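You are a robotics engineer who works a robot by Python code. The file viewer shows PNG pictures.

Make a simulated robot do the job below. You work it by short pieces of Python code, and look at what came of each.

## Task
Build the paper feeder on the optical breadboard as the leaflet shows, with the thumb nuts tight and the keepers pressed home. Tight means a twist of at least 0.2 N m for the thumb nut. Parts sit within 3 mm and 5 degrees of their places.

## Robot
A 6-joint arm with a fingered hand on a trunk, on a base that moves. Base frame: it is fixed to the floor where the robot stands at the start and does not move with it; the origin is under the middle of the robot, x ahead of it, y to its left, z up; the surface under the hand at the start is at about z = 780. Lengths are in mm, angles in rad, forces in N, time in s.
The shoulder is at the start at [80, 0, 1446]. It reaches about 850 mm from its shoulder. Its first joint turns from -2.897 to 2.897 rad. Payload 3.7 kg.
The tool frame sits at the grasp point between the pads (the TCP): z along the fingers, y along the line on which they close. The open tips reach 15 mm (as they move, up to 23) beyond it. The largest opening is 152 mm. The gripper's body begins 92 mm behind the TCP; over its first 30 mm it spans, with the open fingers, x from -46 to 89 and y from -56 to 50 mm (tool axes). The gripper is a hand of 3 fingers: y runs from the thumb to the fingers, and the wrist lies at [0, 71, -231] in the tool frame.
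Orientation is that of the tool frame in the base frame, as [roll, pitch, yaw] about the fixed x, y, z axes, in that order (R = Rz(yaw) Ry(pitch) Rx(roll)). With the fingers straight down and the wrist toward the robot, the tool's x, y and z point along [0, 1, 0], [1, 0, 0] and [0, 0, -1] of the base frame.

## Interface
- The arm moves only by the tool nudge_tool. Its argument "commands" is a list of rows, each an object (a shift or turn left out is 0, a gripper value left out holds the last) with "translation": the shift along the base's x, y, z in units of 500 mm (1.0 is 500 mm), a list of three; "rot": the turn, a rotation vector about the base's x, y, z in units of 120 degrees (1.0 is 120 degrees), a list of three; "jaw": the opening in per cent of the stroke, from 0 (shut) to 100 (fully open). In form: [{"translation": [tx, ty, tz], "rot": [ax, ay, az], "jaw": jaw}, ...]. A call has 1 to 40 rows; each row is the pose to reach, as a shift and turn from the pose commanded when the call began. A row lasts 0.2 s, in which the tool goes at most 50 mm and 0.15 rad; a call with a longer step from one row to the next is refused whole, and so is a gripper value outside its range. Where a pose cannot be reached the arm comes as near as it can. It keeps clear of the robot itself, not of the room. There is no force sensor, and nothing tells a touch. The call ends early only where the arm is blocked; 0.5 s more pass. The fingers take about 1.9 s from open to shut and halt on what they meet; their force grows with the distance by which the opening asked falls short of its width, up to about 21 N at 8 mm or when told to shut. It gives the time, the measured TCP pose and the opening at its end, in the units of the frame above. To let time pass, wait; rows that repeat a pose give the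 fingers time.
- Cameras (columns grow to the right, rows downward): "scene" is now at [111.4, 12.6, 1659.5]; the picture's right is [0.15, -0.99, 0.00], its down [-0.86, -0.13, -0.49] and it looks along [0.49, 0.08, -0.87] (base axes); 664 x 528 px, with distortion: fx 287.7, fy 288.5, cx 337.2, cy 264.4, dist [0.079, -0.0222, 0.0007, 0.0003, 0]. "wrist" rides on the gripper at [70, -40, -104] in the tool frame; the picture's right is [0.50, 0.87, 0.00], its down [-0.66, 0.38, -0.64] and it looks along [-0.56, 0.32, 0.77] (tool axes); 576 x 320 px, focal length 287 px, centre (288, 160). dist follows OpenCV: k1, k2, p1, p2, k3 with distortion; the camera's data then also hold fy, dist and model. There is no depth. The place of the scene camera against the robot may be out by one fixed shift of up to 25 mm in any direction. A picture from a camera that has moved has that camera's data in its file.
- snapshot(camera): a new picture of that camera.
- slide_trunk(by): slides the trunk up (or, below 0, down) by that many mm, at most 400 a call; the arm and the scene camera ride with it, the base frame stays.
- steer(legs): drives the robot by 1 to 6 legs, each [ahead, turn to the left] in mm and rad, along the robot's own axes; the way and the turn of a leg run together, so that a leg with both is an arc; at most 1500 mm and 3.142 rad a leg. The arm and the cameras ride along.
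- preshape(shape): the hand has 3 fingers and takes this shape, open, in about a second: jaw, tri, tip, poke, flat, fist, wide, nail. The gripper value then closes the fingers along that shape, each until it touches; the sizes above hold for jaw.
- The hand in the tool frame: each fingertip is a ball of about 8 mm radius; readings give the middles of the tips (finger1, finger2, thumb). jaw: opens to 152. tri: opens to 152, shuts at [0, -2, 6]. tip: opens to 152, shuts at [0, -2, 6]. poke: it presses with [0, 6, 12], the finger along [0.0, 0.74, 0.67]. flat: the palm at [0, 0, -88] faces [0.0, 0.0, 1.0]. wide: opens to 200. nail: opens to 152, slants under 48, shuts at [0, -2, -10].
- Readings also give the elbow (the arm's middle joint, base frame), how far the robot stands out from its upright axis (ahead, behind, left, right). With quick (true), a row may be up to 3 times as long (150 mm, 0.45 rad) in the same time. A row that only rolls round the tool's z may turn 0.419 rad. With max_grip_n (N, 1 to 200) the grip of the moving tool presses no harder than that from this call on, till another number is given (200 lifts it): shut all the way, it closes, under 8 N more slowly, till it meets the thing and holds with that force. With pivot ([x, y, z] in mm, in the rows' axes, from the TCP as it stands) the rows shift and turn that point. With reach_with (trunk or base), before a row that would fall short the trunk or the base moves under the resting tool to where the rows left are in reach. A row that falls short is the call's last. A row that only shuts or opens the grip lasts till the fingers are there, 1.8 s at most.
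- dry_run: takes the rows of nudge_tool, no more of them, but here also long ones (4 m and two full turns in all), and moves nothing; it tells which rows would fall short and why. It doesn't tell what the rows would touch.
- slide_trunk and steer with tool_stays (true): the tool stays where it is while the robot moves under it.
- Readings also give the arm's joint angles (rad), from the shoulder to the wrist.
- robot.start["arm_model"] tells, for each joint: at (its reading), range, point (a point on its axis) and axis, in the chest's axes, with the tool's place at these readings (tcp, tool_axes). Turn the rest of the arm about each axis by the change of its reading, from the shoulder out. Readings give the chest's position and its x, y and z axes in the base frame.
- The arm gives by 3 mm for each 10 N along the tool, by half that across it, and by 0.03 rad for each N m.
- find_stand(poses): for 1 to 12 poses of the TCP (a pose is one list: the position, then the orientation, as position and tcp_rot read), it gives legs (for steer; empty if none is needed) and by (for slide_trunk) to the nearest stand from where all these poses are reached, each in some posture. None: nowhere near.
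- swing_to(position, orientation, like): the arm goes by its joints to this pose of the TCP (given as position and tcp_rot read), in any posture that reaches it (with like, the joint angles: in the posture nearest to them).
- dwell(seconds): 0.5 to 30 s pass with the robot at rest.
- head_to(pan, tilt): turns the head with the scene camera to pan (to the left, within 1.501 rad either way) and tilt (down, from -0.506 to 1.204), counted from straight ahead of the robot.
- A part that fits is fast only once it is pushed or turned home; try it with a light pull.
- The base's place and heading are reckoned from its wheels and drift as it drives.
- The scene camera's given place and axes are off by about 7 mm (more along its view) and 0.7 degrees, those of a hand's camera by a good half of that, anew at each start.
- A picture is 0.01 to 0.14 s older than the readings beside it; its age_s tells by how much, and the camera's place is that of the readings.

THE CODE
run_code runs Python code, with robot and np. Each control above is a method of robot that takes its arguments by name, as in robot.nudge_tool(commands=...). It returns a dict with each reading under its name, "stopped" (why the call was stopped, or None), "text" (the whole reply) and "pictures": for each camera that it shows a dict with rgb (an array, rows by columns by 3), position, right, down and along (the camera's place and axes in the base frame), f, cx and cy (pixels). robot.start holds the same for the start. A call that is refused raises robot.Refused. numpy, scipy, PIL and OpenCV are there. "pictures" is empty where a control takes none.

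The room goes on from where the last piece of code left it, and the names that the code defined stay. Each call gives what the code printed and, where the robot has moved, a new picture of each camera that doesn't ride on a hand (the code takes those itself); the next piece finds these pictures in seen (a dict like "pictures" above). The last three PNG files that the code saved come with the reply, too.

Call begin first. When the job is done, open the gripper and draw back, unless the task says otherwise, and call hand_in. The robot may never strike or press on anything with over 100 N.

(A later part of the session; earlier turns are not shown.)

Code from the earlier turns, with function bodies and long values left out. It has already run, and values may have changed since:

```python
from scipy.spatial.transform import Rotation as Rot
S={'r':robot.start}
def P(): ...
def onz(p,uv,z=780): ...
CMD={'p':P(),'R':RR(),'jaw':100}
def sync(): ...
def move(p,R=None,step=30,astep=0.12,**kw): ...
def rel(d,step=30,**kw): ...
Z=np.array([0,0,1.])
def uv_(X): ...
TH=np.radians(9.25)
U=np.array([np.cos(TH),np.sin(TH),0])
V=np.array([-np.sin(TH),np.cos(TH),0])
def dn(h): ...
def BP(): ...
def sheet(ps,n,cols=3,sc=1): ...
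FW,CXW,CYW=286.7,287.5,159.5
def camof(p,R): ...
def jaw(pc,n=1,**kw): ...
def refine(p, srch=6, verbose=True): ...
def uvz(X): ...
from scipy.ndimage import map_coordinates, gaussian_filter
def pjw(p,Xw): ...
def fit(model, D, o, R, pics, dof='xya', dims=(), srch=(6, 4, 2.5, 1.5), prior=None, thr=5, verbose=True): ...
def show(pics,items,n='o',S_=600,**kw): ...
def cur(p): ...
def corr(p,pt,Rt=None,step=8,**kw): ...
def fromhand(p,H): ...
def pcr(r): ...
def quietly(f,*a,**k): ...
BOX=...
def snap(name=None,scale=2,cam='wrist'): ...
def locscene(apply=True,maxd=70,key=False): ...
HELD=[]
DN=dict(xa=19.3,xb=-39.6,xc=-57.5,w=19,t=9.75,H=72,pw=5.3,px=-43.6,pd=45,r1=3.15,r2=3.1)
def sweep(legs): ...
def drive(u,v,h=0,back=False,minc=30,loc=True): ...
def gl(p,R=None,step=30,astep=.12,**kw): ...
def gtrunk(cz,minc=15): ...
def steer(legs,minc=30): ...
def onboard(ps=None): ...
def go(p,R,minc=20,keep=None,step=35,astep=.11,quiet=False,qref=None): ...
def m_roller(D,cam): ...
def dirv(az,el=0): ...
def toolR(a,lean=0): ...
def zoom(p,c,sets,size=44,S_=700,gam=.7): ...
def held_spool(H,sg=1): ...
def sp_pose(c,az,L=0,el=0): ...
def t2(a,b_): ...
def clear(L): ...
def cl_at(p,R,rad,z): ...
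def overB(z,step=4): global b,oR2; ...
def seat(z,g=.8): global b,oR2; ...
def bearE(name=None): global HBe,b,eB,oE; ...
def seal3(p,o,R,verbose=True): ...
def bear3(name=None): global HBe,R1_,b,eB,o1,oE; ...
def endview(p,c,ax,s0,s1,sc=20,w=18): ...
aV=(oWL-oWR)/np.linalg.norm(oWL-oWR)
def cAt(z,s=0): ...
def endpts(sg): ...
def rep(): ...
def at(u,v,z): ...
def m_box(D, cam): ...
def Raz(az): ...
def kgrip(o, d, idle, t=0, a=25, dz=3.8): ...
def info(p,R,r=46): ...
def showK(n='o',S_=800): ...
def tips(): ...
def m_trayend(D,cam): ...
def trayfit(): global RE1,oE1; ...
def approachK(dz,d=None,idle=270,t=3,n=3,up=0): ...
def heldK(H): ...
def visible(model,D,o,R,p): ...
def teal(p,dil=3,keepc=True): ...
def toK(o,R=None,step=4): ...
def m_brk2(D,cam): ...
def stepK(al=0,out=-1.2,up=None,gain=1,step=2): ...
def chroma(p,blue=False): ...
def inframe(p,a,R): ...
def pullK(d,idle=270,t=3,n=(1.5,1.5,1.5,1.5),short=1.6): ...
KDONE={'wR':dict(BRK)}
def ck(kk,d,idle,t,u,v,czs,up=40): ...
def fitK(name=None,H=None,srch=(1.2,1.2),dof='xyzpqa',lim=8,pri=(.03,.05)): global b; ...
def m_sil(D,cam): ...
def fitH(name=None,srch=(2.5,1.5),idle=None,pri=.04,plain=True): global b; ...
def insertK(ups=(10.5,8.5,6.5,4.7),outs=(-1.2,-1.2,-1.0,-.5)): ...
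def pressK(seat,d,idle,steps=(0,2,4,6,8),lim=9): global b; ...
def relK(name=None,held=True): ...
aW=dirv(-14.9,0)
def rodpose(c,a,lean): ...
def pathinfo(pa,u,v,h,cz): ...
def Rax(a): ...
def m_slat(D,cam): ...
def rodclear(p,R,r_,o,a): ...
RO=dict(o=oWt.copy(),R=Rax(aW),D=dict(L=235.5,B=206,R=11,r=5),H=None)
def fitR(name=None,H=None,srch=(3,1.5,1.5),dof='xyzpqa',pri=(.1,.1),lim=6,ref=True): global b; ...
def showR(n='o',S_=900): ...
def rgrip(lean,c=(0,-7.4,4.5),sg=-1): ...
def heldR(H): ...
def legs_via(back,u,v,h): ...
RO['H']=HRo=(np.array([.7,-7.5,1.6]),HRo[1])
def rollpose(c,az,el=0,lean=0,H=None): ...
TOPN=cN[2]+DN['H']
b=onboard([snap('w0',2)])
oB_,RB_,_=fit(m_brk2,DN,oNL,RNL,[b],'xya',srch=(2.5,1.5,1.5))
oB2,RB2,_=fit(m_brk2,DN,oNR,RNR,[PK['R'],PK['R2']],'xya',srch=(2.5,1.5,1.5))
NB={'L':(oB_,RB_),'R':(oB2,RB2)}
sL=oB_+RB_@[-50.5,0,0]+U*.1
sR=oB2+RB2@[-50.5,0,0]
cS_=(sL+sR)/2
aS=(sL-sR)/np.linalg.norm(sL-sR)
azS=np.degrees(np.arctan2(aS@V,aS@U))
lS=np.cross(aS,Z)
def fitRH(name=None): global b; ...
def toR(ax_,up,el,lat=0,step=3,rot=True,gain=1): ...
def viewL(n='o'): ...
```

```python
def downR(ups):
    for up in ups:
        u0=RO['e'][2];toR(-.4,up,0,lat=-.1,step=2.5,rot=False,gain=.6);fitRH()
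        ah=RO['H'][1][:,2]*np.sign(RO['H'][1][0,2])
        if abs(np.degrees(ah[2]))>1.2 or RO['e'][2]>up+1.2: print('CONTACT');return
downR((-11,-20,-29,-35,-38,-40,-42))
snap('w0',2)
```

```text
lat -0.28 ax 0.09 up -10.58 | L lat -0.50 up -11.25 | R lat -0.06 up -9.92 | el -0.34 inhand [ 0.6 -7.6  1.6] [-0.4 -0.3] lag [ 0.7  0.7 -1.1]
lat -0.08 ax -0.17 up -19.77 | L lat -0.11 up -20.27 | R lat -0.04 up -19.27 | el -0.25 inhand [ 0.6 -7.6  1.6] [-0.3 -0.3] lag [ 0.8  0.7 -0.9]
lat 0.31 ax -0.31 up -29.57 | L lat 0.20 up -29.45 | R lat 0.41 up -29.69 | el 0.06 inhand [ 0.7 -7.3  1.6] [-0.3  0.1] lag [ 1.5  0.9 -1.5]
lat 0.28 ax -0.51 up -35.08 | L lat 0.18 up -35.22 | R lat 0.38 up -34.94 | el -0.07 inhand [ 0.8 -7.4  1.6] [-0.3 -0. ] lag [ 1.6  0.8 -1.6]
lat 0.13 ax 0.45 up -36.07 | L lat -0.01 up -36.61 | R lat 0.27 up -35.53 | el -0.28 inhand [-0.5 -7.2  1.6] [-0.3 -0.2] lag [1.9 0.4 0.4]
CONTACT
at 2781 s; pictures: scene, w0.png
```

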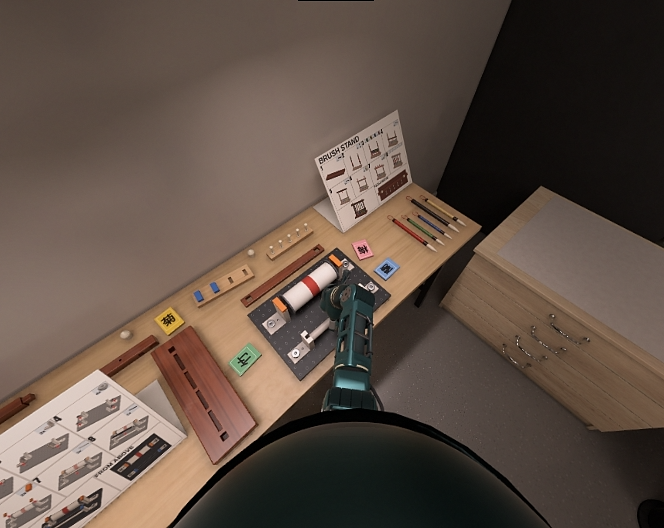

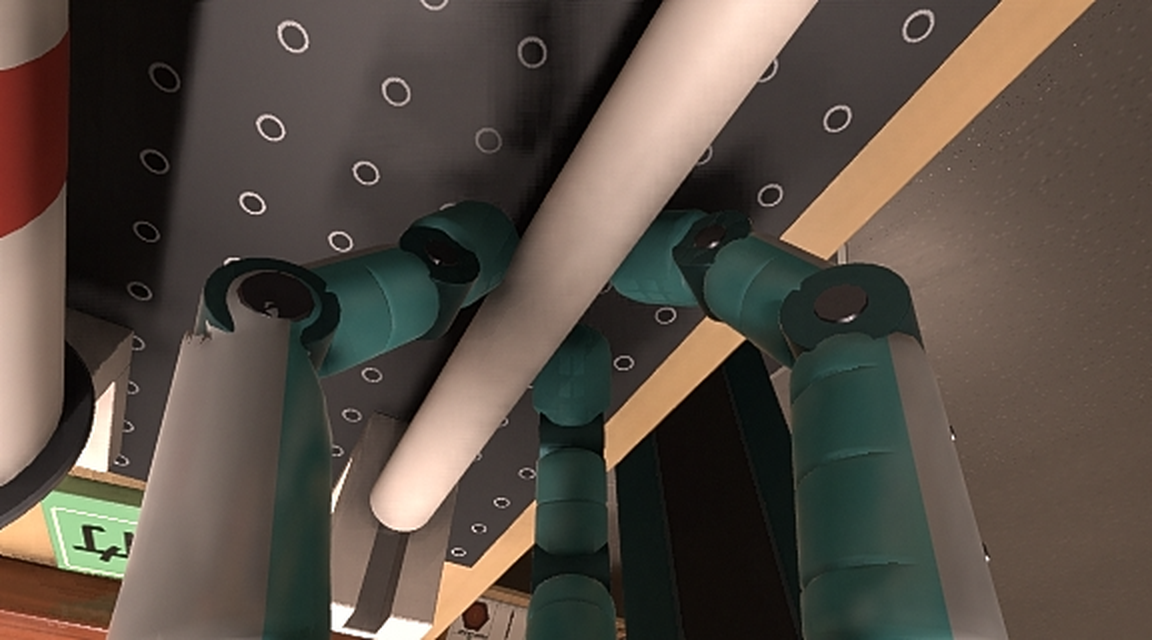

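```python
rel(Z*1.3-lS*.6,1,quiet=True);fitRH()
for r_ in(24,27,31): jaw(pcr(r_),2)
HELD.clear();fitR()
rel(Z*45,8,quiet=True);RV=[refine(snap('w0',2))]
rel(Z*35-aS*85,12,quiet=True);RV.append(refine(snap('w1',2)))
for p in RV: p['mask']=teal(p,3,False)
o,R,D=fit(m_roller,RO['D'],RO['o'],RO['R'],RV,'xyzpqa',srch=(4,2.5,1.5));print((o-cS_)@lS,(o-cS_)@aS,o[2]-cS_[2])
# floor of the slot from the picture taken while pressing the left keeper
_,Rp=kgrip(KDONE['wL']['seat'],aV,150,0);pp=KDONE['wL']['seat']+Z*15.7-aV*1.7;cam_=dict(camof(pp,Rp),f=FW,cx=CXW,cy=CYW)
for h_ in(0,25.5,30,70.5): print(h_,(pjw(cam_,np.array([NB['L'][0]+NB['L'][1]@[-57.5,y,h_] for y in(-5.3,5.3)]))*2+.5).round(0).tolist())
```

```text
lat -0.41 ax -0.06 up -35.91 | L lat -0.62 up -36.48 | R lat -0.20 up -35.35 | el -0.29 inhand [-0.2 -7.5  1.6] [-0.4 -0.2] lag [ 1.6  0.2 -0.8]
roller [ 449.59 -416.9   833.77] az -89.17 el 0.24 inhand [ 1.1 -8.9  0.8] [-0.3 -0.2] lag [ 1.   0.3 -1. ]
rings 21 corr [ 1.17 -0.65  0.42] [-0.4 -0.1 -0.5]
rings 37 corr [ 1.6  -0.65  0.99] [ 1.1  1.2 -0.6]
fit n [84, 98] med 0.05 uvz [ 449.41 -415.62  833.15] yaw 0.81 zax [ 0.176 -0.984  0.01 ] {}
0.21534817147454952 0.0659104856250271 34.54452086199012
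0 [[884.0, 113.0], [912.0, 114.0]]
25.5 [[915.0, 140.0], [945.0, 140.0]]
30 [[921.0, 145.0], [952.0, 145.0]]
70.5 [[986.0, 202.0], [1023.0, 202.0]]
at 2788 s; pictures: scene, w0.png, w1.png
```

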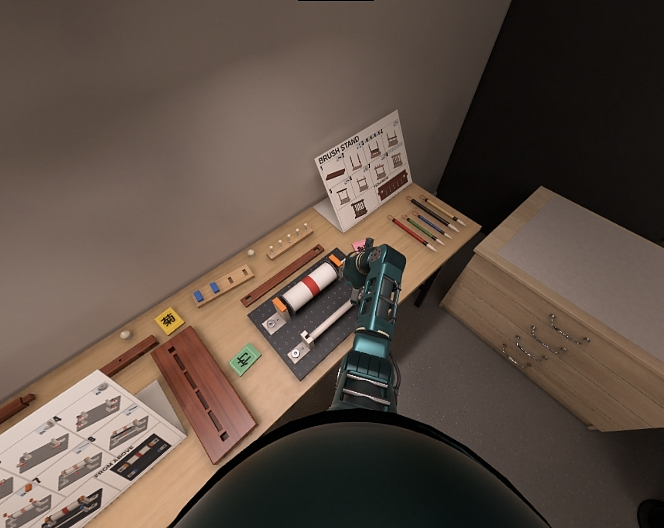

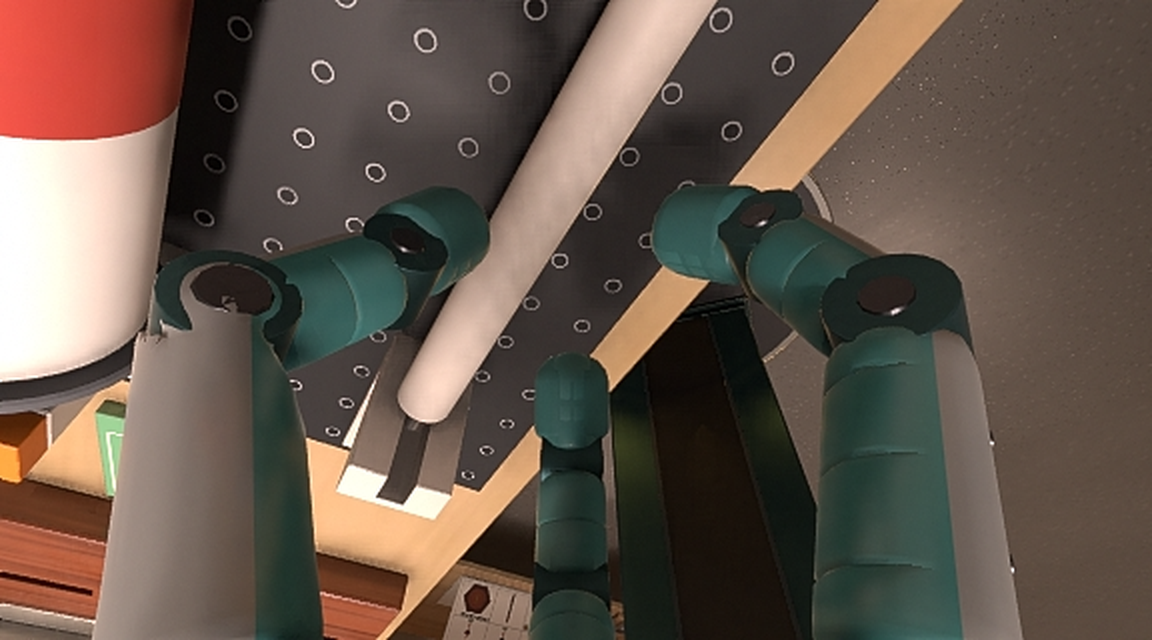

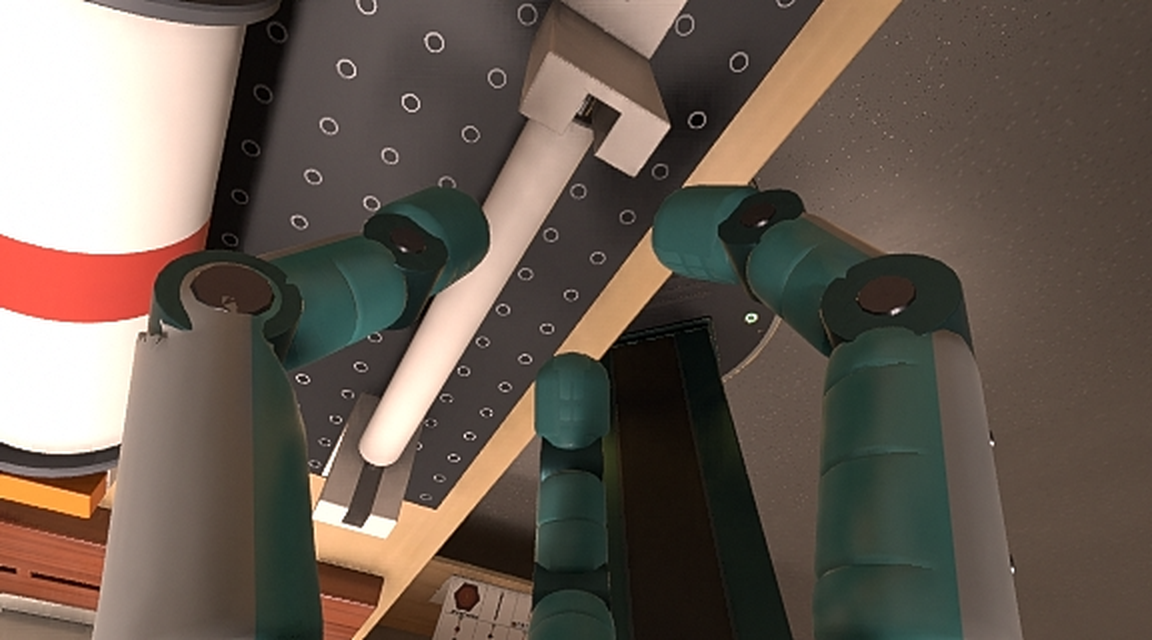

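```python
BOX['rollers']=(437,461,-520,-311,847)
bu,bv=uv_(BP());hB=np.degrees(BP()[2]-TH)
assert gl(at(bu,bv,1000)+dirv(hB,0)*435,dn(hB-135),25,.1,minc=20,quiet=True)
r=drive(95,455,30);assert r
assert gtrunk(1440);jaw(100,1)
RO.update(o=at(543.7,692.3,798.6),R=Rax(aW))
p_,R_=rgrip(0)
r=go(p_+Z*110+aW*80,R_,25);assert r;RV=[snap('r0',2)]
```

```text
{'leaf': 76}  loc: inl 18 / 98 vspan -132.0 640.0 shift [-10.9 -10.6] turn -0.51
base [ 68. 443.] 32.0
t2802 uvz [436.7 674.2 964.9] h -103.2 w 45.0 m 0.41 cz 1440  
t2806 uvz [619.5 665.3 912.8] h -105.0 w 151.1 m 0.7 cz 1440
at 2806 s; pictures: scene, r0.png
```

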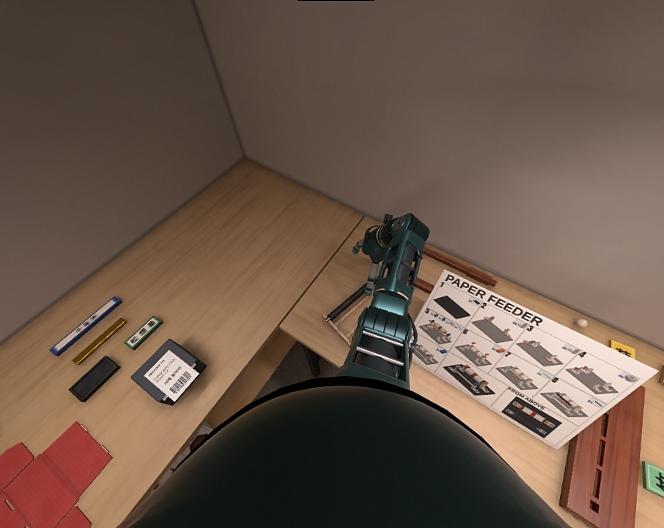

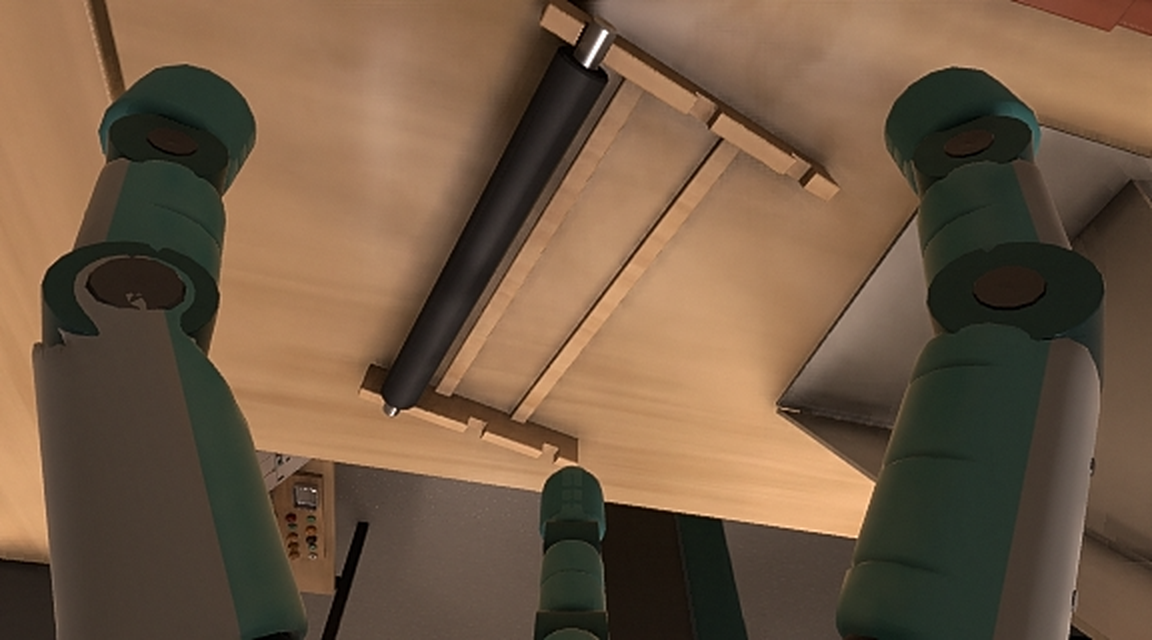

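```python
e1_,e0_=onz(RV[0],(301,14),798.6),onz(RV[0],(195,206),798.6);a_=(e1_-e0_)/np.linalg.norm(e1_-e0_);print(np.linalg.norm(e1_-e0_))
o,R,_=fit(m_roller,RO['D'],e1_-a_*116,Rax(a_),RV,'xya',srch=(8,5,3,1.5));RO.update(o=o,R=R);oC0=o.copy();aW2=R[:,2].copy()
jaw(pcr(29.5),2)
def rgrip2(lean=0,c=(0,-7.2,4.0)):
    o=RO['o']-aW2*((RO['o']-oC0)@aW2)*.7;a=RO['R'][:,2]*[1,1,0];R=toolR(-a,lean);return o-R@np.array(c),R
p_,R_=rgrip2();gl(p_+Z*50,R_,20,quiet=True);fitR(dof='xya',ref=False,srch=(5,3,1.5))
for up,st in((22,8),(8,5),(0,3)):
    p_,R_=rgrip2();corr(b,p_+Z*up,R_,st,quiet=True);fitR('w0',dof='xya',ref=False,srch=(5,3,1.5))
print((RO['o']-oC0)@aW2);showR()
```

```text
236.26597351406693
fit n [151] med 0.21 uvz [545.69 692.79 798.6 ] yaw 75.01 zax [ 0.995 -0.1    0.   ] {}
roller [544.97 692.2  798.6 ] az -14.94 el 0.00 inhand [-1.2 -6.1 52.6] [-0.   0.2] lag [ 0.6  0.5 -1.4]
roller [543.76 692.84 798.6 ] az -14.94 el 0.00 inhand [ 0.4 -7.  26. ] [ 0.  -0.2] lag [-1.3  1.5 -1.4]
roller [544.36 692.09 798.6 ] az -15.28 el 0.00 inhand [-0.8 -8.1 12.4] [ 0.3 -0.2] lag [-1.3 -0.1 -1. ]
roller [544.51 693.   798.6 ] az -15.08 el 0.00 inhand [-1.6 -7.1  3.8] [-0.5  0.1] lag [-0.4  0.8 -1.2]
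-1.1895233900717628
at 2813 s; pictures: scene, w0.png, o.png
```

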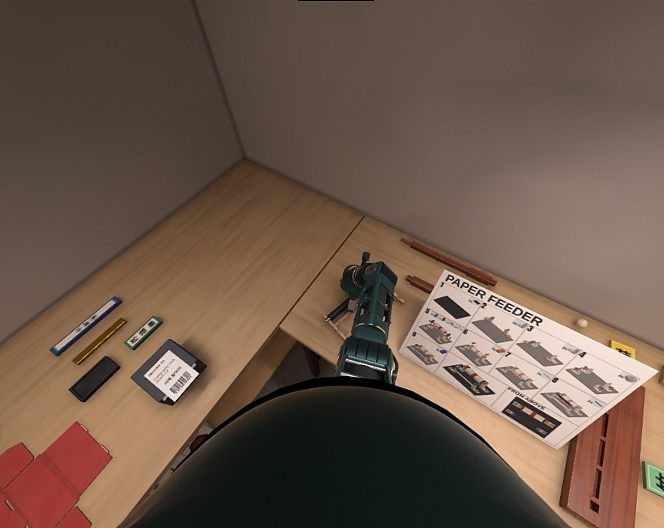

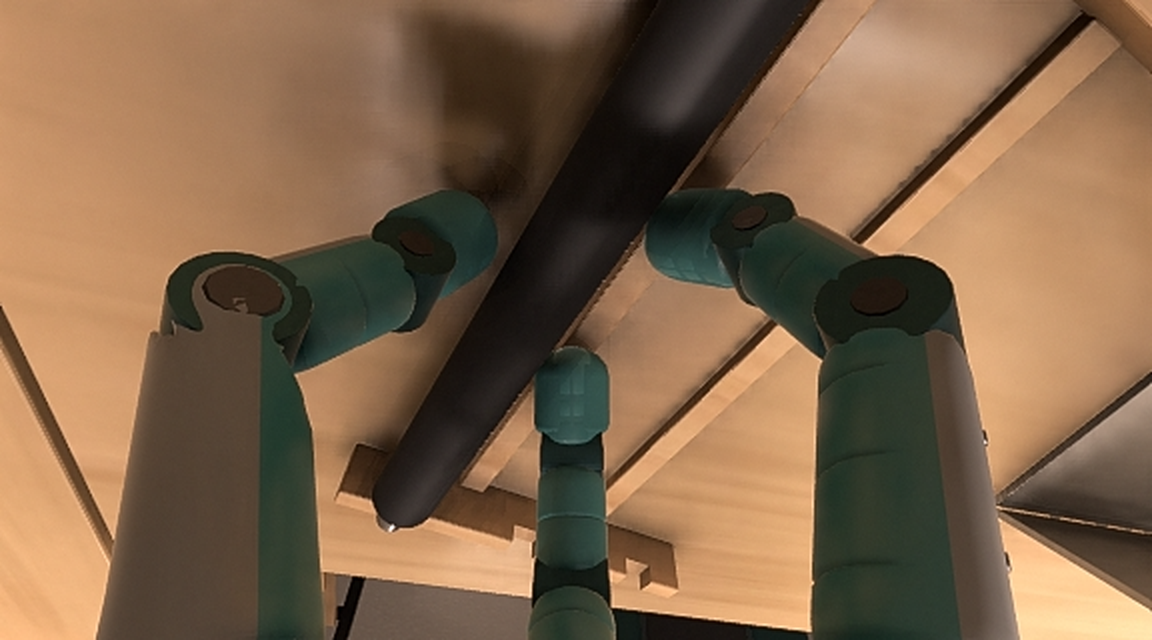

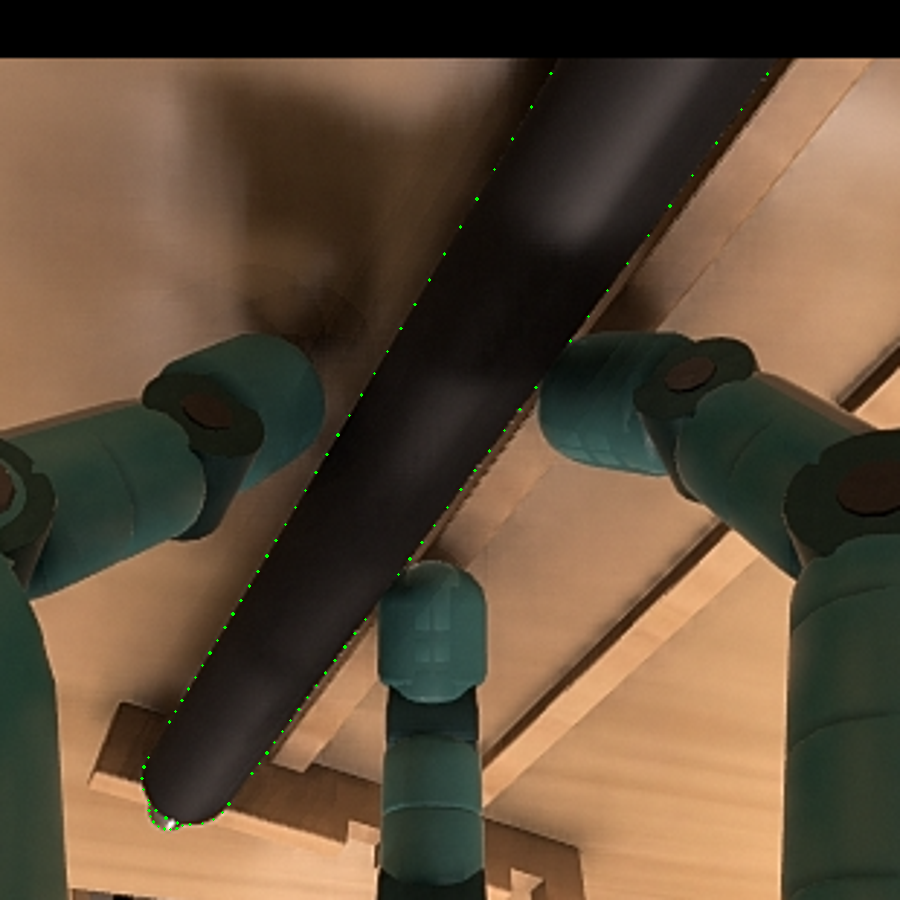

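```python
rel(-aW2*.8,2,quiet=True)
for r_ in(27,25.3,23.5,21.5):
    jaw(pcr(r_),2)
print(np.round(S['r']['fingertips'],1).tolist());fitR(ref=False,srch=(6,4,2,1.5))
rel(Z*5,2,quiet=True);fitR(H=RO['H'],ref=False)
rel(Z*10,3,quiet=True);fitR(H=RO['H'],ref=False)
rel(Z*30,8,quiet=True);fitR('w0',H=RO['H'],ref=False);print(np.round(S['r']['fingertips'],1).tolist());showR()
```

```text
[[17.3, 9.4, 5.5], [-16.7, 10.3, 5.0], [-0.3, -23.5, 6.5]]
roller [544.09 691.52 798.63] az -15.17 el 0.06 inhand [ 0.1 -6.5  3.3] [-0.4  0.1] lag [-1.6  0.  -1.7]
Traceback (most recent call last):
  File "code340", line 5, in <module>
    rel(Z*5,2,quiet=True);fitR(H=RO['H'],ref=False)
                          ~~~~^^^^^^^^^^^^^^^^^^^^^
  File "code327", line 8, in fitR
    if np.linalg.norm(o_-o)>lim: raise Bad('roller fit jumped %s'%(o_-o))
                                 ^^^^^^^^^^^^^^^^^^^^^^^^^^^^^^^^^^^^^^^^
Bad: roller fit jumped [ 9.243 -0.266  3.591]
at 2818 s; pictures: scene
```

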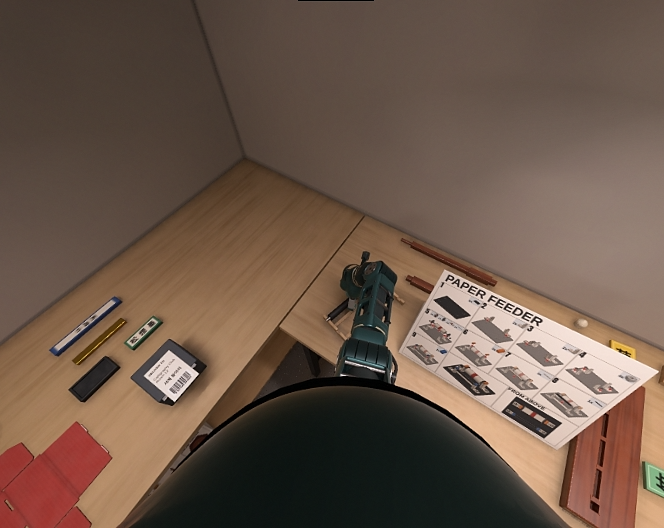

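```python
b=snap('w0',2);o,R=fromhand(b,RO['H']);show([b],[(m_roller,RO['D'],o,R)],'o',900);print(np.round(S['r']['fingertips'],1).tolist())
```

```text
[[18.0, 10.7, 5.9], [-18.0, 11.0, 4.7], [-0.7, -24.0, 5.6]]
at 2818 s; pictures: w0.png, o.png
```

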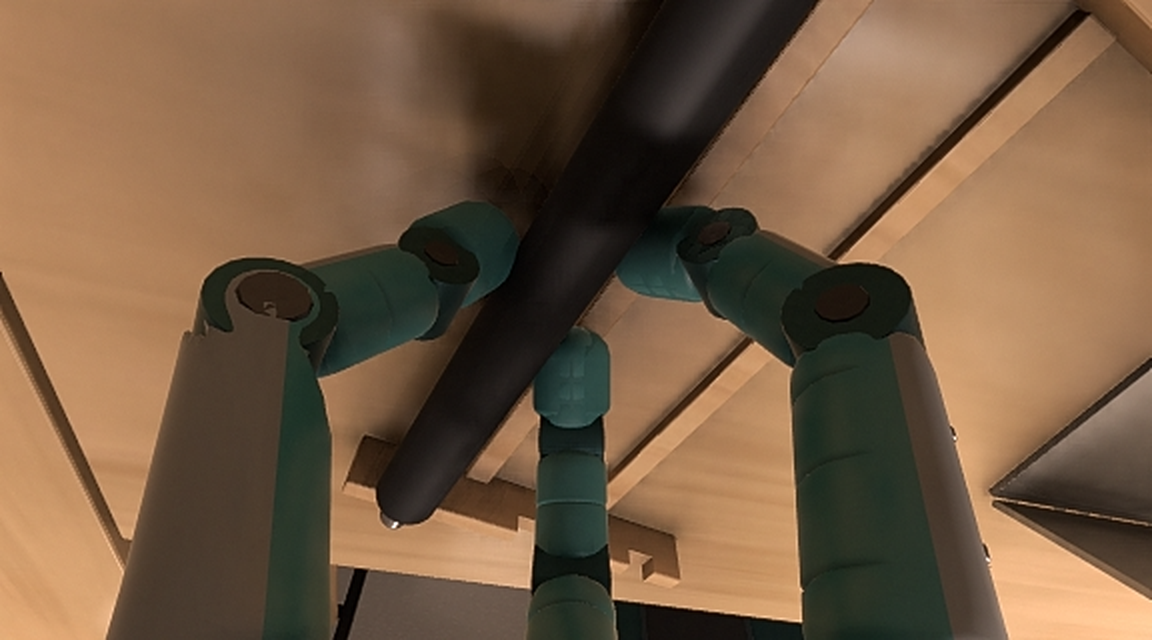

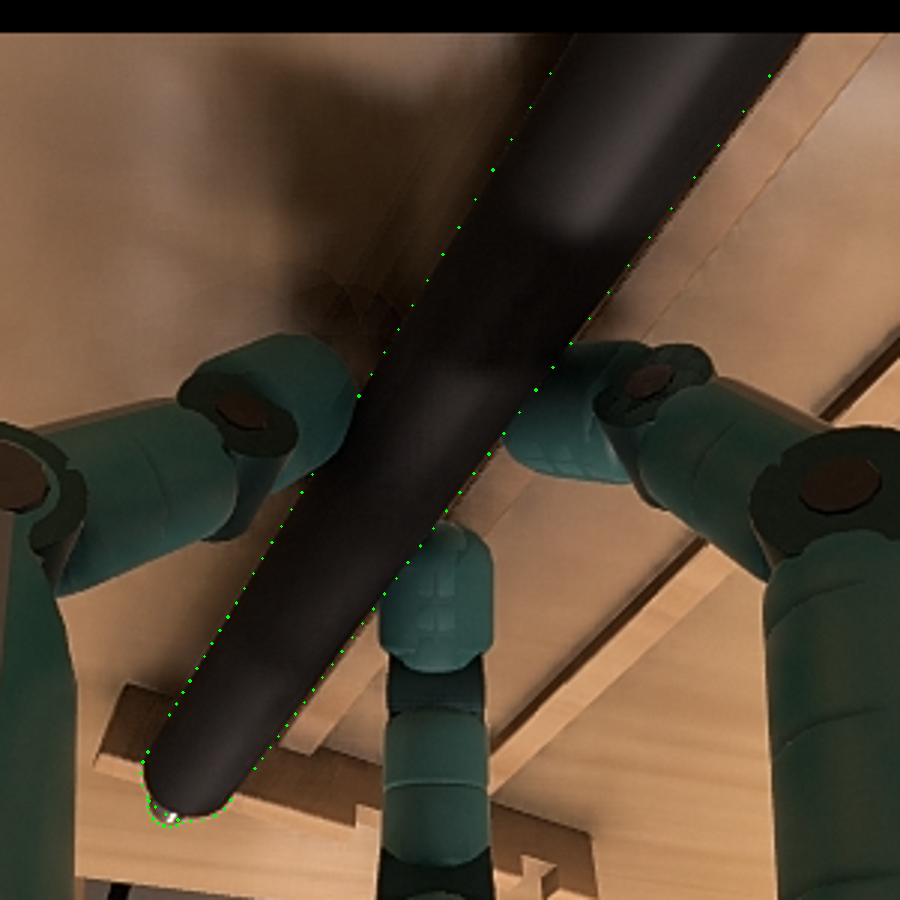

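```python
def fitRH(name=None,near=True,pr=(.25,.1,.1,.1,.1,.1)):
    global b
    b=snap(name);b=refine(b,verbose=False) if near else b;b['mask']=teal(b,3,False);a,Rt=cur(b);q=inframe(b,a,Rt)
    q['g']=gaussian_filter((b['rgb'].astype('f4')/255)**.6*255,(.5,.5,0))
    o_,R_,_=quietly(fit,m_roller,RO['D'],*RO['H'],[q],'xypqa',srch=(3,1.5,1.2),prior=np.array(pr),thr=4)
    RO['H']=(o_,R_);RO['o'],RO['R']=fromhand(b,RO['H']);ax=RO['R'][:,2]*np.sign(RO['R'][:,2]@aS);d=RO['o']-cS_;RO['a']=ax
    ah=R_[:,2]*np.sign(R_[0,2]);RO['e']=np.array([d@lS,d@aS,RO['o'][2]-TOPN])
    if near: print('lat %.2f ax %.2f up %.2f | L lat %.2f up %.2f | R lat %.2f up %.2f | el %.2f'%(*RO['e'],(d+ax*112)@lS,(RO['o']+ax*112)[2]-TOPN,(d-ax*112)@lS,(RO['o']-ax*112)[2]-TOPN,np.degrees(np.arcsin(ax[2]))),end=' ')
    print('inhand',o_.round(1),np.degrees(ah[1:]).round(1),'lag',(uvz(a)-uvz(CMD['p'])).round(1))
fitRH(near=False)
rel(Z*12,3,quiet=True);fitRH(near=False)
rel(Z*90,12,quiet=True);fitRH(near=False);robot.dwell(seconds=3);fitRH('w0',near=False);showR()
```

```text
inhand [-0.8 -6.4  3.3] [-0.5 -0.9] lag [-1.3  0.7 -1.8]
inhand [-0.2 -6.5  3.3] [-0.5 -0.2] lag [ 0.2  0.9 -2.1]
inhand [-0.1 -6.4  3.3] [-0.4 -0.4] lag [-1.1 -0.4 -0.9]
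inhand [ 0.1 -6.4  3.3] [-0.3 -0.1] lag [-1.1 -0.4 -0.9]
at 2825 s; pictures: scene, w0.png, o.png
```

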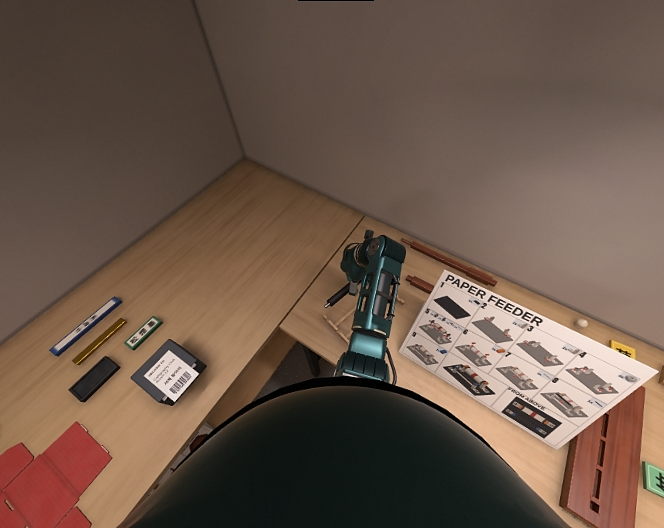

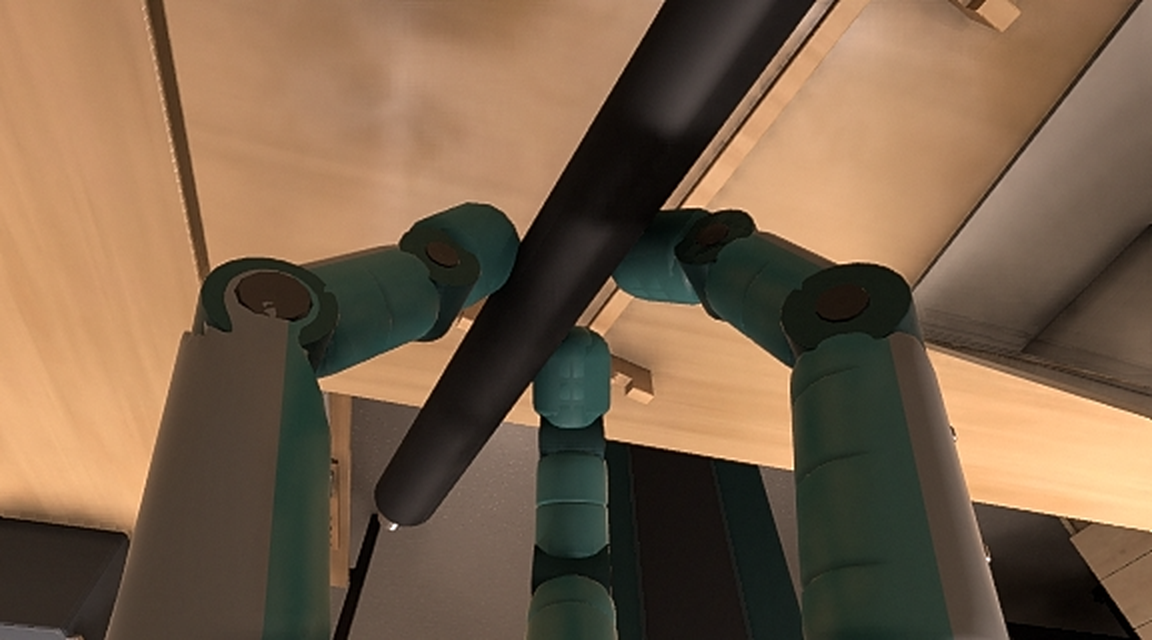

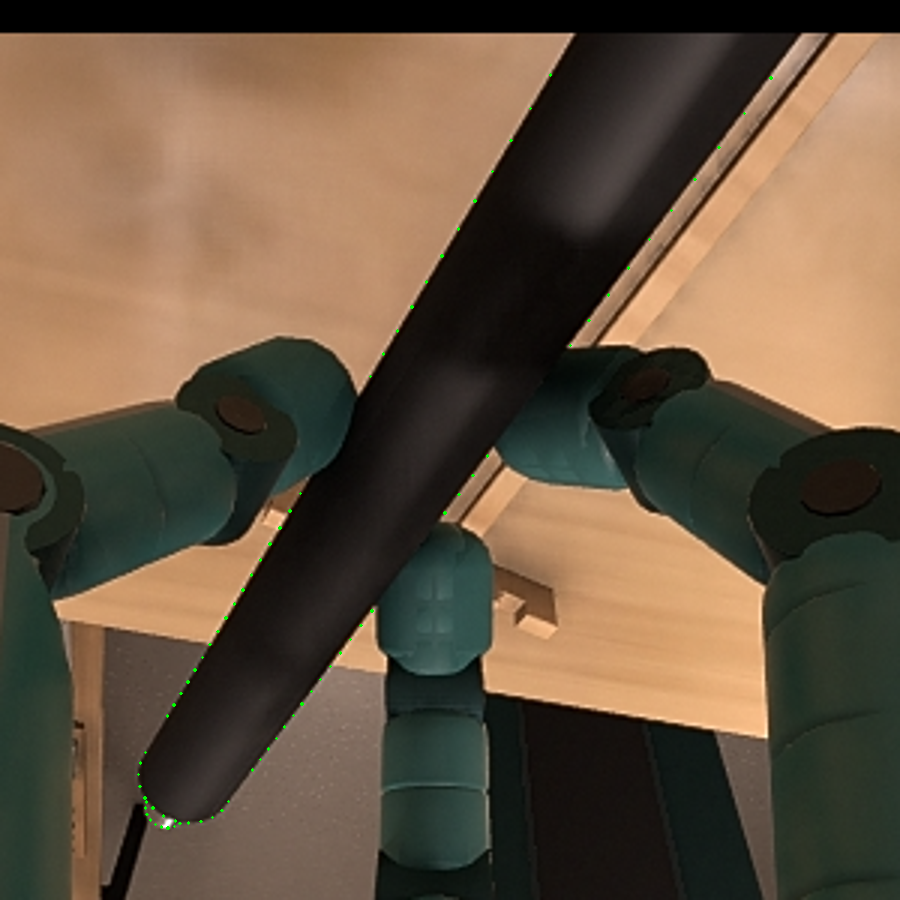

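```python
heldR(RO['H']);HRo=RO['H']
bu,bv=uv_(BP());hB=np.degrees(BP()[2]-TH)
assert gl(at(bu,bv,965)+dirv(hB,0)*430,dn(hB-135),15,.06,minc=20,quiet=True)
assert gtrunk(1478);fitRH(near=False)
legs=legs_via(100,65,-115,-45);print(sweep(legs))
assert steer(legs,40)
locscene();print(uv_(BP()),np.degrees(BP()[2]-TH),uvz(P()));fitRH(near=False)
p_,R_=rollpose(np.r_[cS_[:2],TOPN+70],azS)
assert gl(p_,R_,15,.06,minc=15)
b=onboard([snap('w0',2)]);sync();fitRH();showR()
```

```text
t2828 uvz [ 433.2  672.  1001.2] h -103.2 w 30.4 m 0.4 cz 1478  
inhand [-0.1 -6.5  3.3] [-0.4 -0.6] lag [0. 0. 0.]
{'strut': 85}
loc: inl 172 / 510 vspan -974.0 257.0 shift [ 1.3 -6. ] turn -1.1
[  54.92 -103.68] -46.773408620571885 [ 350.885 -414.188 1001.7  ]
inhand [ 1.3 -6.8  3.3] [-0.3 -0.4] lag [-0.1 -0.   0. ]
t2841 uvz [ 441.9 -414.7  942.2] h -179.5 w 29.2 m 0.65 cz 1478  
board shift [ 2.3 -1.3 -0.1] 0.26 rings [14] med 0.02
lat -2.41 ax 5.77 up 70.00 | L lat -3.46 up 68.33 | R lat -1.36 up 71.66 | el -0.85 inhand [-3.1 -7.2  3.3] [-1.  -1.4] lag [0.  0.  0.2]
at 2841 s; pictures: scene, w0.png, o.png
```

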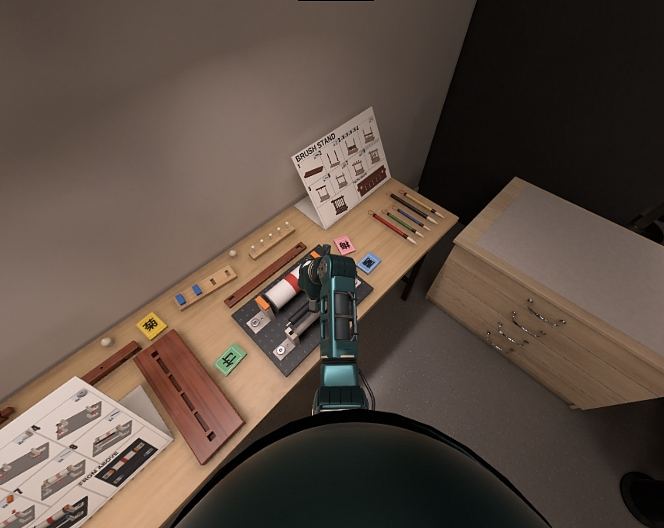

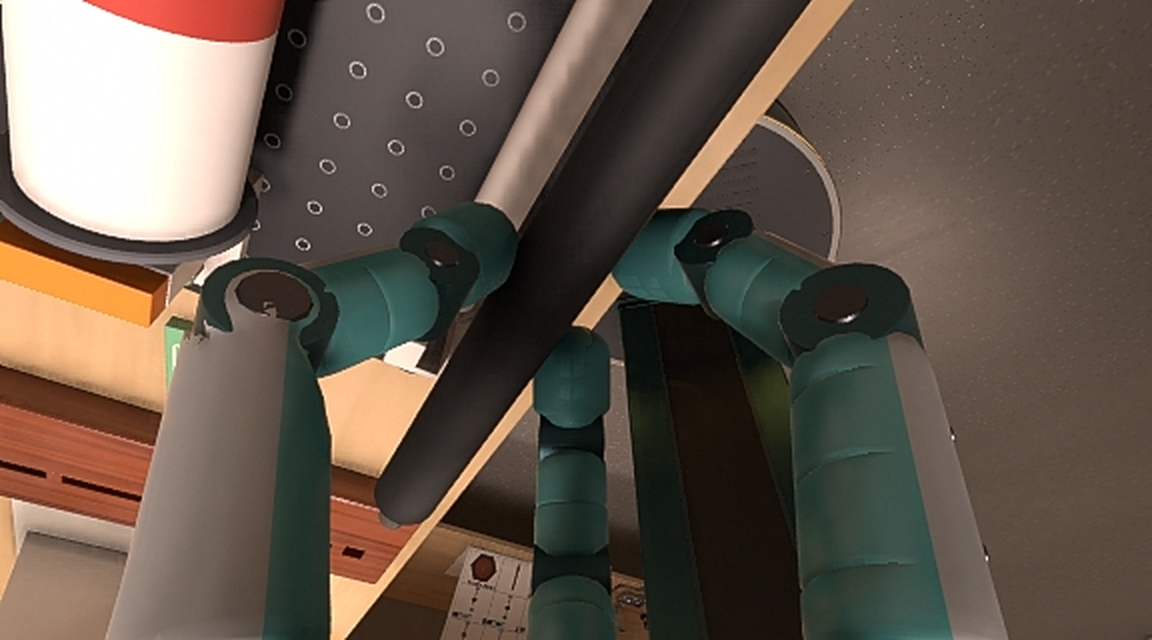

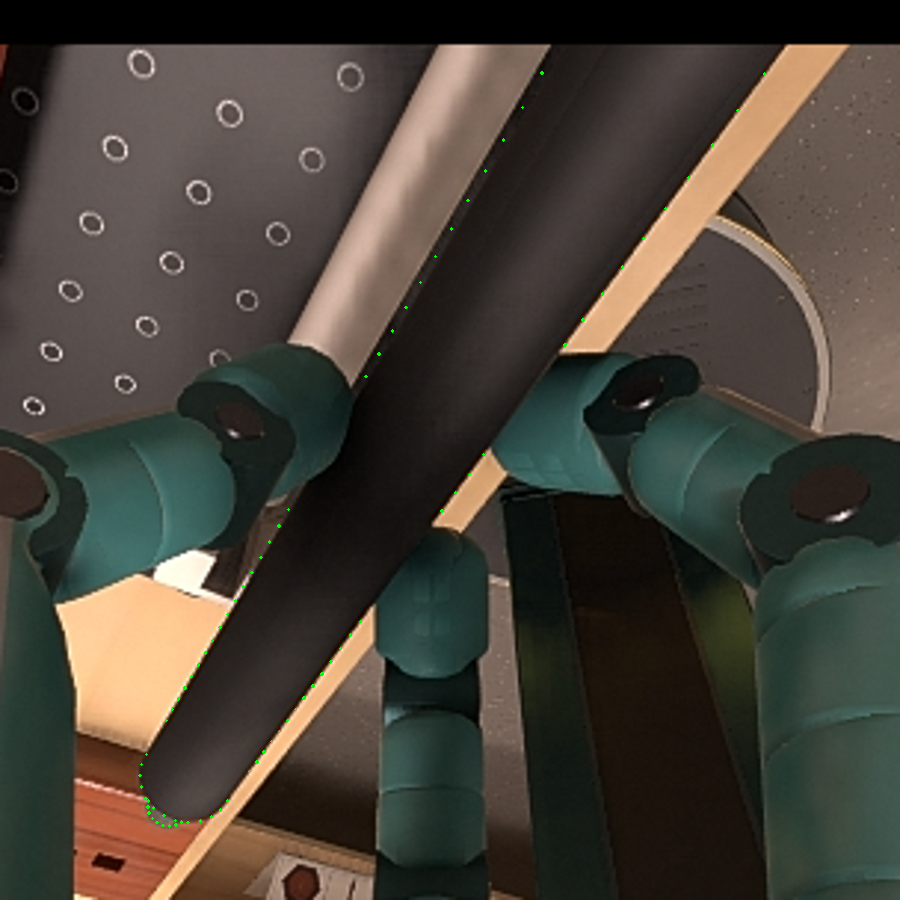

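```python
def m_rollend(D,cam):
    E,oc=m_roller(D,cam);out=[]
    for X,T in E:
        X=np.array(X,float).copy();bad=X[:,2]*RO['sg']<45;X[bad]=0;out.append((X,T))
    return out,oc
RO['sg']=-np.sign(HRo[1][0,2])
def fitRH(name=None,near=True):
    global b
    b=snap(name);b=refine(b,verbose=False) if near else b;b['mask']=teal(b,3,False);a,Rt=cur(b);q=inframe(b,a,Rt)
    q['g']=gaussian_filter((b['rgb'].astype('f4')/255)**.6*255,(.5,.5,0))
    o_,R_,_=quietly(fit,m_rollend,RO['D'],HRo[0],RO['H'][1],[q],'qa',srch=(3,1.5,1.2),prior=np.array([.1]*6),thr=4)
    RO['H']=(o_,R_);RO['o'],RO['R']=fromhand(b,RO['H']);ax=RO['R'][:,2]*np.sign(RO['R'][:,2]@aS);d=RO['o']-cS_;RO['a']=ax
    ah=R_[:,2]*np.sign(R_[0,2]);RO['e']=np.array([d@lS,d@aS,RO['o'][2]-TOPN])
    if near: print('lat %.2f ax %.2f up %.2f | L lat %.2f up %.2f | R lat %.2f up %.2f | el %.2f'%(*RO['e'],(d+ax*112)@lS,(RO['o']+ax*112)[2]-TOPN,(d-ax*112)@lS,(RO['o']-ax*112)[2]-TOPN,np.degrees(np.arcsin(ax[2]))),end=' ')
    print('inhand',np.degrees(ah[1:]).round(2),'lag',(uvz(a)-uvz(CMD['p'])).round(1))
print(HRo[0]);RO['H']=HRo;fitRH()
toR(-2,22,-3.2,step=6);fitRH();toR(-2.2,14,-3.2);fitRH('w0');showR()
```

```text
[ 0.127 -6.444  3.309]
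lat -3.19 ax 2.57 up 69.97 | L lat -2.62 up 70.27 | R lat -3.76 up 69.67 | el 0.15 inhand [-0.19 -0.38] lag [0.  0.  0.2]
lat 0.91 ax -1.80 up 23.49 | L lat 1.59 up 17.75 | R lat 0.23 up 29.22 | el -2.93 inhand [-0.23 -0.38] lag [0.9 0.3 1.7]
lat -0.17 ax -1.72 up 14.04 | L lat -0.33 up 6.67 | R lat -0.02 up 21.40 | el -3.77 inhand [-0.17 -0.49] lag [0.7 0.8 1.7]
at 2845 s; pictures: scene, w0.png, o.png
```

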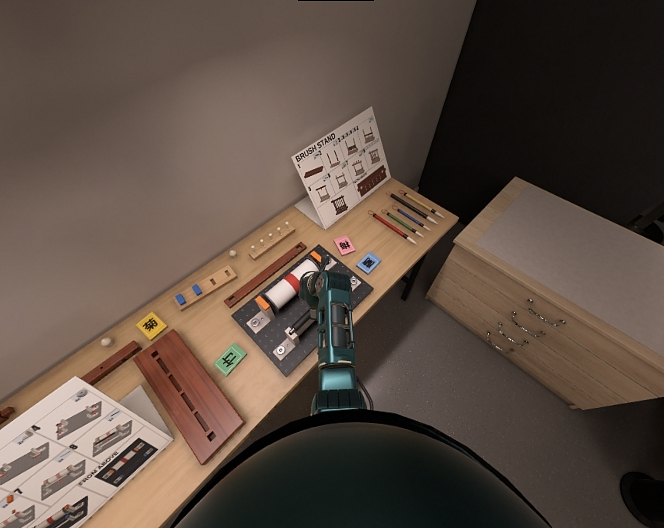

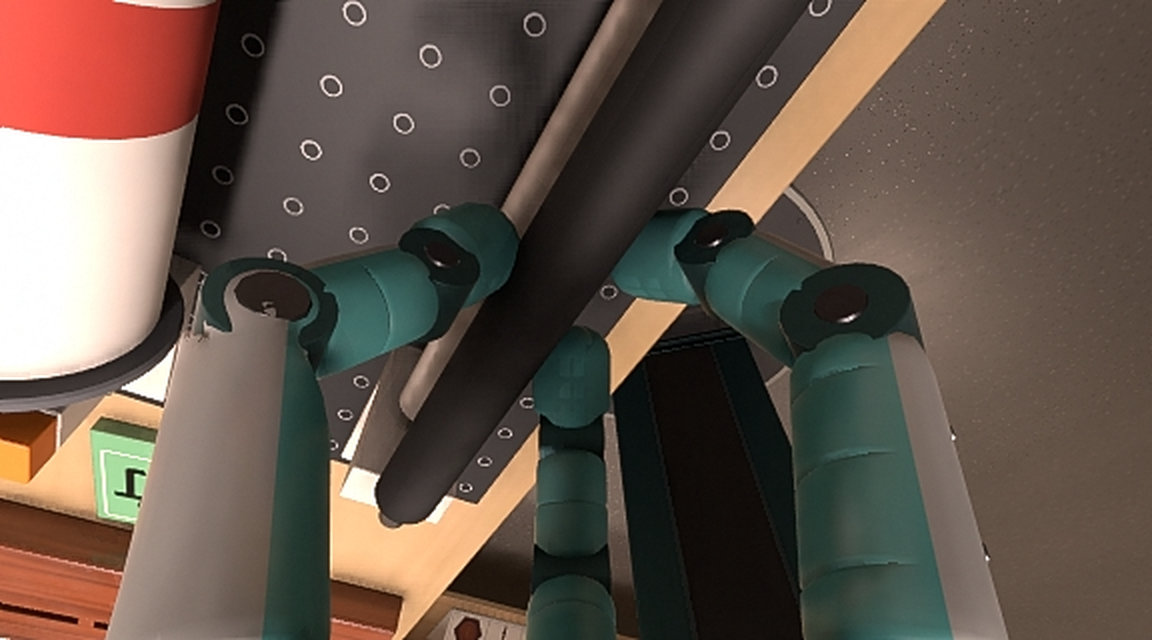

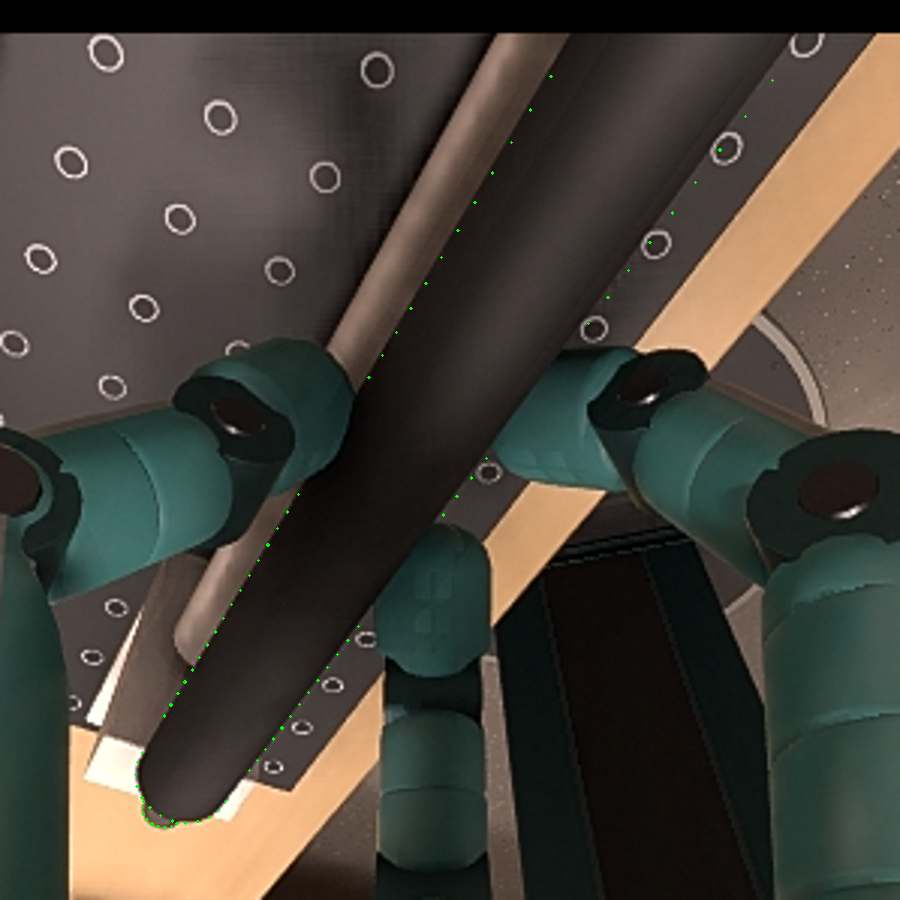

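```python
def tiltH(): return np.degrees(RO['H'][1][2,2]*np.sign(RO['H'][1][0,2]))
t0_=tiltH()
rel(-Z*3-aS*.4,1.5,quiet=True);fitRH()
rel(-Z*3.3,1.5,quiet=True);fitRH()
assert abs(tiltH()-t0_)<.6
for k in range(5):
    a0_=RO['e'][1];rel(aS*1.2,1,quiet=True);fitRH()
    if k>1 and (RO['e'][1]-a0_<.5 or RO['e'][1]>2.8): break
```

```text
lat -0.91 ax -2.77 up 10.30 | L lat -1.02 up 3.48 | R lat -0.80 up 17.12 | el -3.49 inhand [-0.14 -0.22] lag [0.  0.1 1. ]
lat -0.77 ax -2.69 up 7.16 | L lat -0.71 up 0.39 | R lat -0.83 up 13.92 | el -3.46 inhand [-0.08 -0.21] lag [0.1 0.2 1.1]
lat -0.29 ax -0.86 up 7.48 | L lat -0.49 up 1.24 | R lat -0.09 up 13.72 | el -3.19 inhand [-0.18  0.07] lag [0.6 0.8 1.4]
lat -0.95 ax -0.24 up 7.57 | L lat -0.38 up -0.12 | R lat -1.53 up 15.27 | el -3.94 inhand [ 0.18 -0.67] lag [-0.   0.2  1.5]
lat -0.78 ax 1.23 up 7.81 | L lat -0.37 up -0.57 | R lat -1.19 up 16.18 | el -4.29 inhand [ 0.12 -1.02] lag [0.1 0.5 1.8]
lat -0.74 ax 1.04 up 7.80 | L lat -0.23 up 1.74 | R lat -1.26 up 13.85 | el -3.10 inhand [0.17 0.17] lag [ 0.2 -0.9  1.8]
at 2850 s; pictures: scene
```

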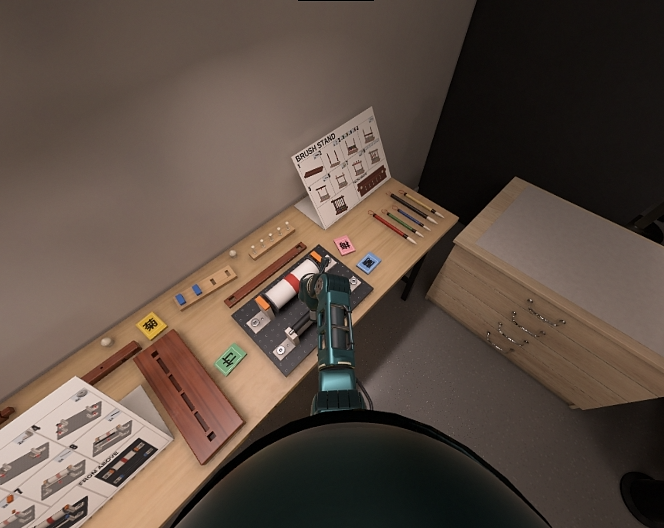

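```python
HN_=(HRo[0],Rot.from_rotvec([0,0,0]).as_matrix()@HRo[1])
def nomR():
    o,R=fromhand(b,HN_);RO['a']=R[:,2]*np.sign(R[:,2]@aS);print('    nominal el %.2f'%np.degrees(np.arcsin(RO['a'][2])))
rel(-aS*2.4+lS*.4,1,quiet=True);fitRH();nomR()
for up,el in((3.2,-2.0),(0,-1.0),(-3,0)):
    toR(-.2,up,el,lat=-.2,step=1.2,gain=.9);fitRH();nomR()
    if abs(tiltH()-t0_)>1.2 or (cur(b)[0]-CMD['p'])[2]>3: print('CONTACT');break
snap('w0',2)
```

```text
lat 0.17 ax 0.06 up 8.03 | L lat 0.45 up 0.84 | R lat -0.12 up 15.22 | el -3.68 inhand [ 0.05 -0.41] lag [0.7 0.6 2. ]
    nominal el -3.42
lat -0.23 ax -0.52 up 3.02 | L lat 0.15 up -2.10 | R lat -0.60 up 8.15 | el -2.62 inhand [ 0.06 -0.9 ] lag [0.6 0.1 1.8]
    nominal el -1.87
lat -0.28 ax -0.50 up -1.16 | L lat 0.19 up -6.41 | R lat -0.75 up 4.08 | el -2.68 inhand [-0.1  -1.59] lag [ 0.6 -0.2  0.7]
    nominal el -1.24
lat -0.44 ax 0.06 up -2.48 | L lat 0.24 up -5.77 | R lat -1.12 up 0.80 | el -1.68 inhand [ 0.08 -1.57] lag [0.3 0.1 1.2]
    nominal el -0.26
at 2855 s; pictures: scene, w0.png
```

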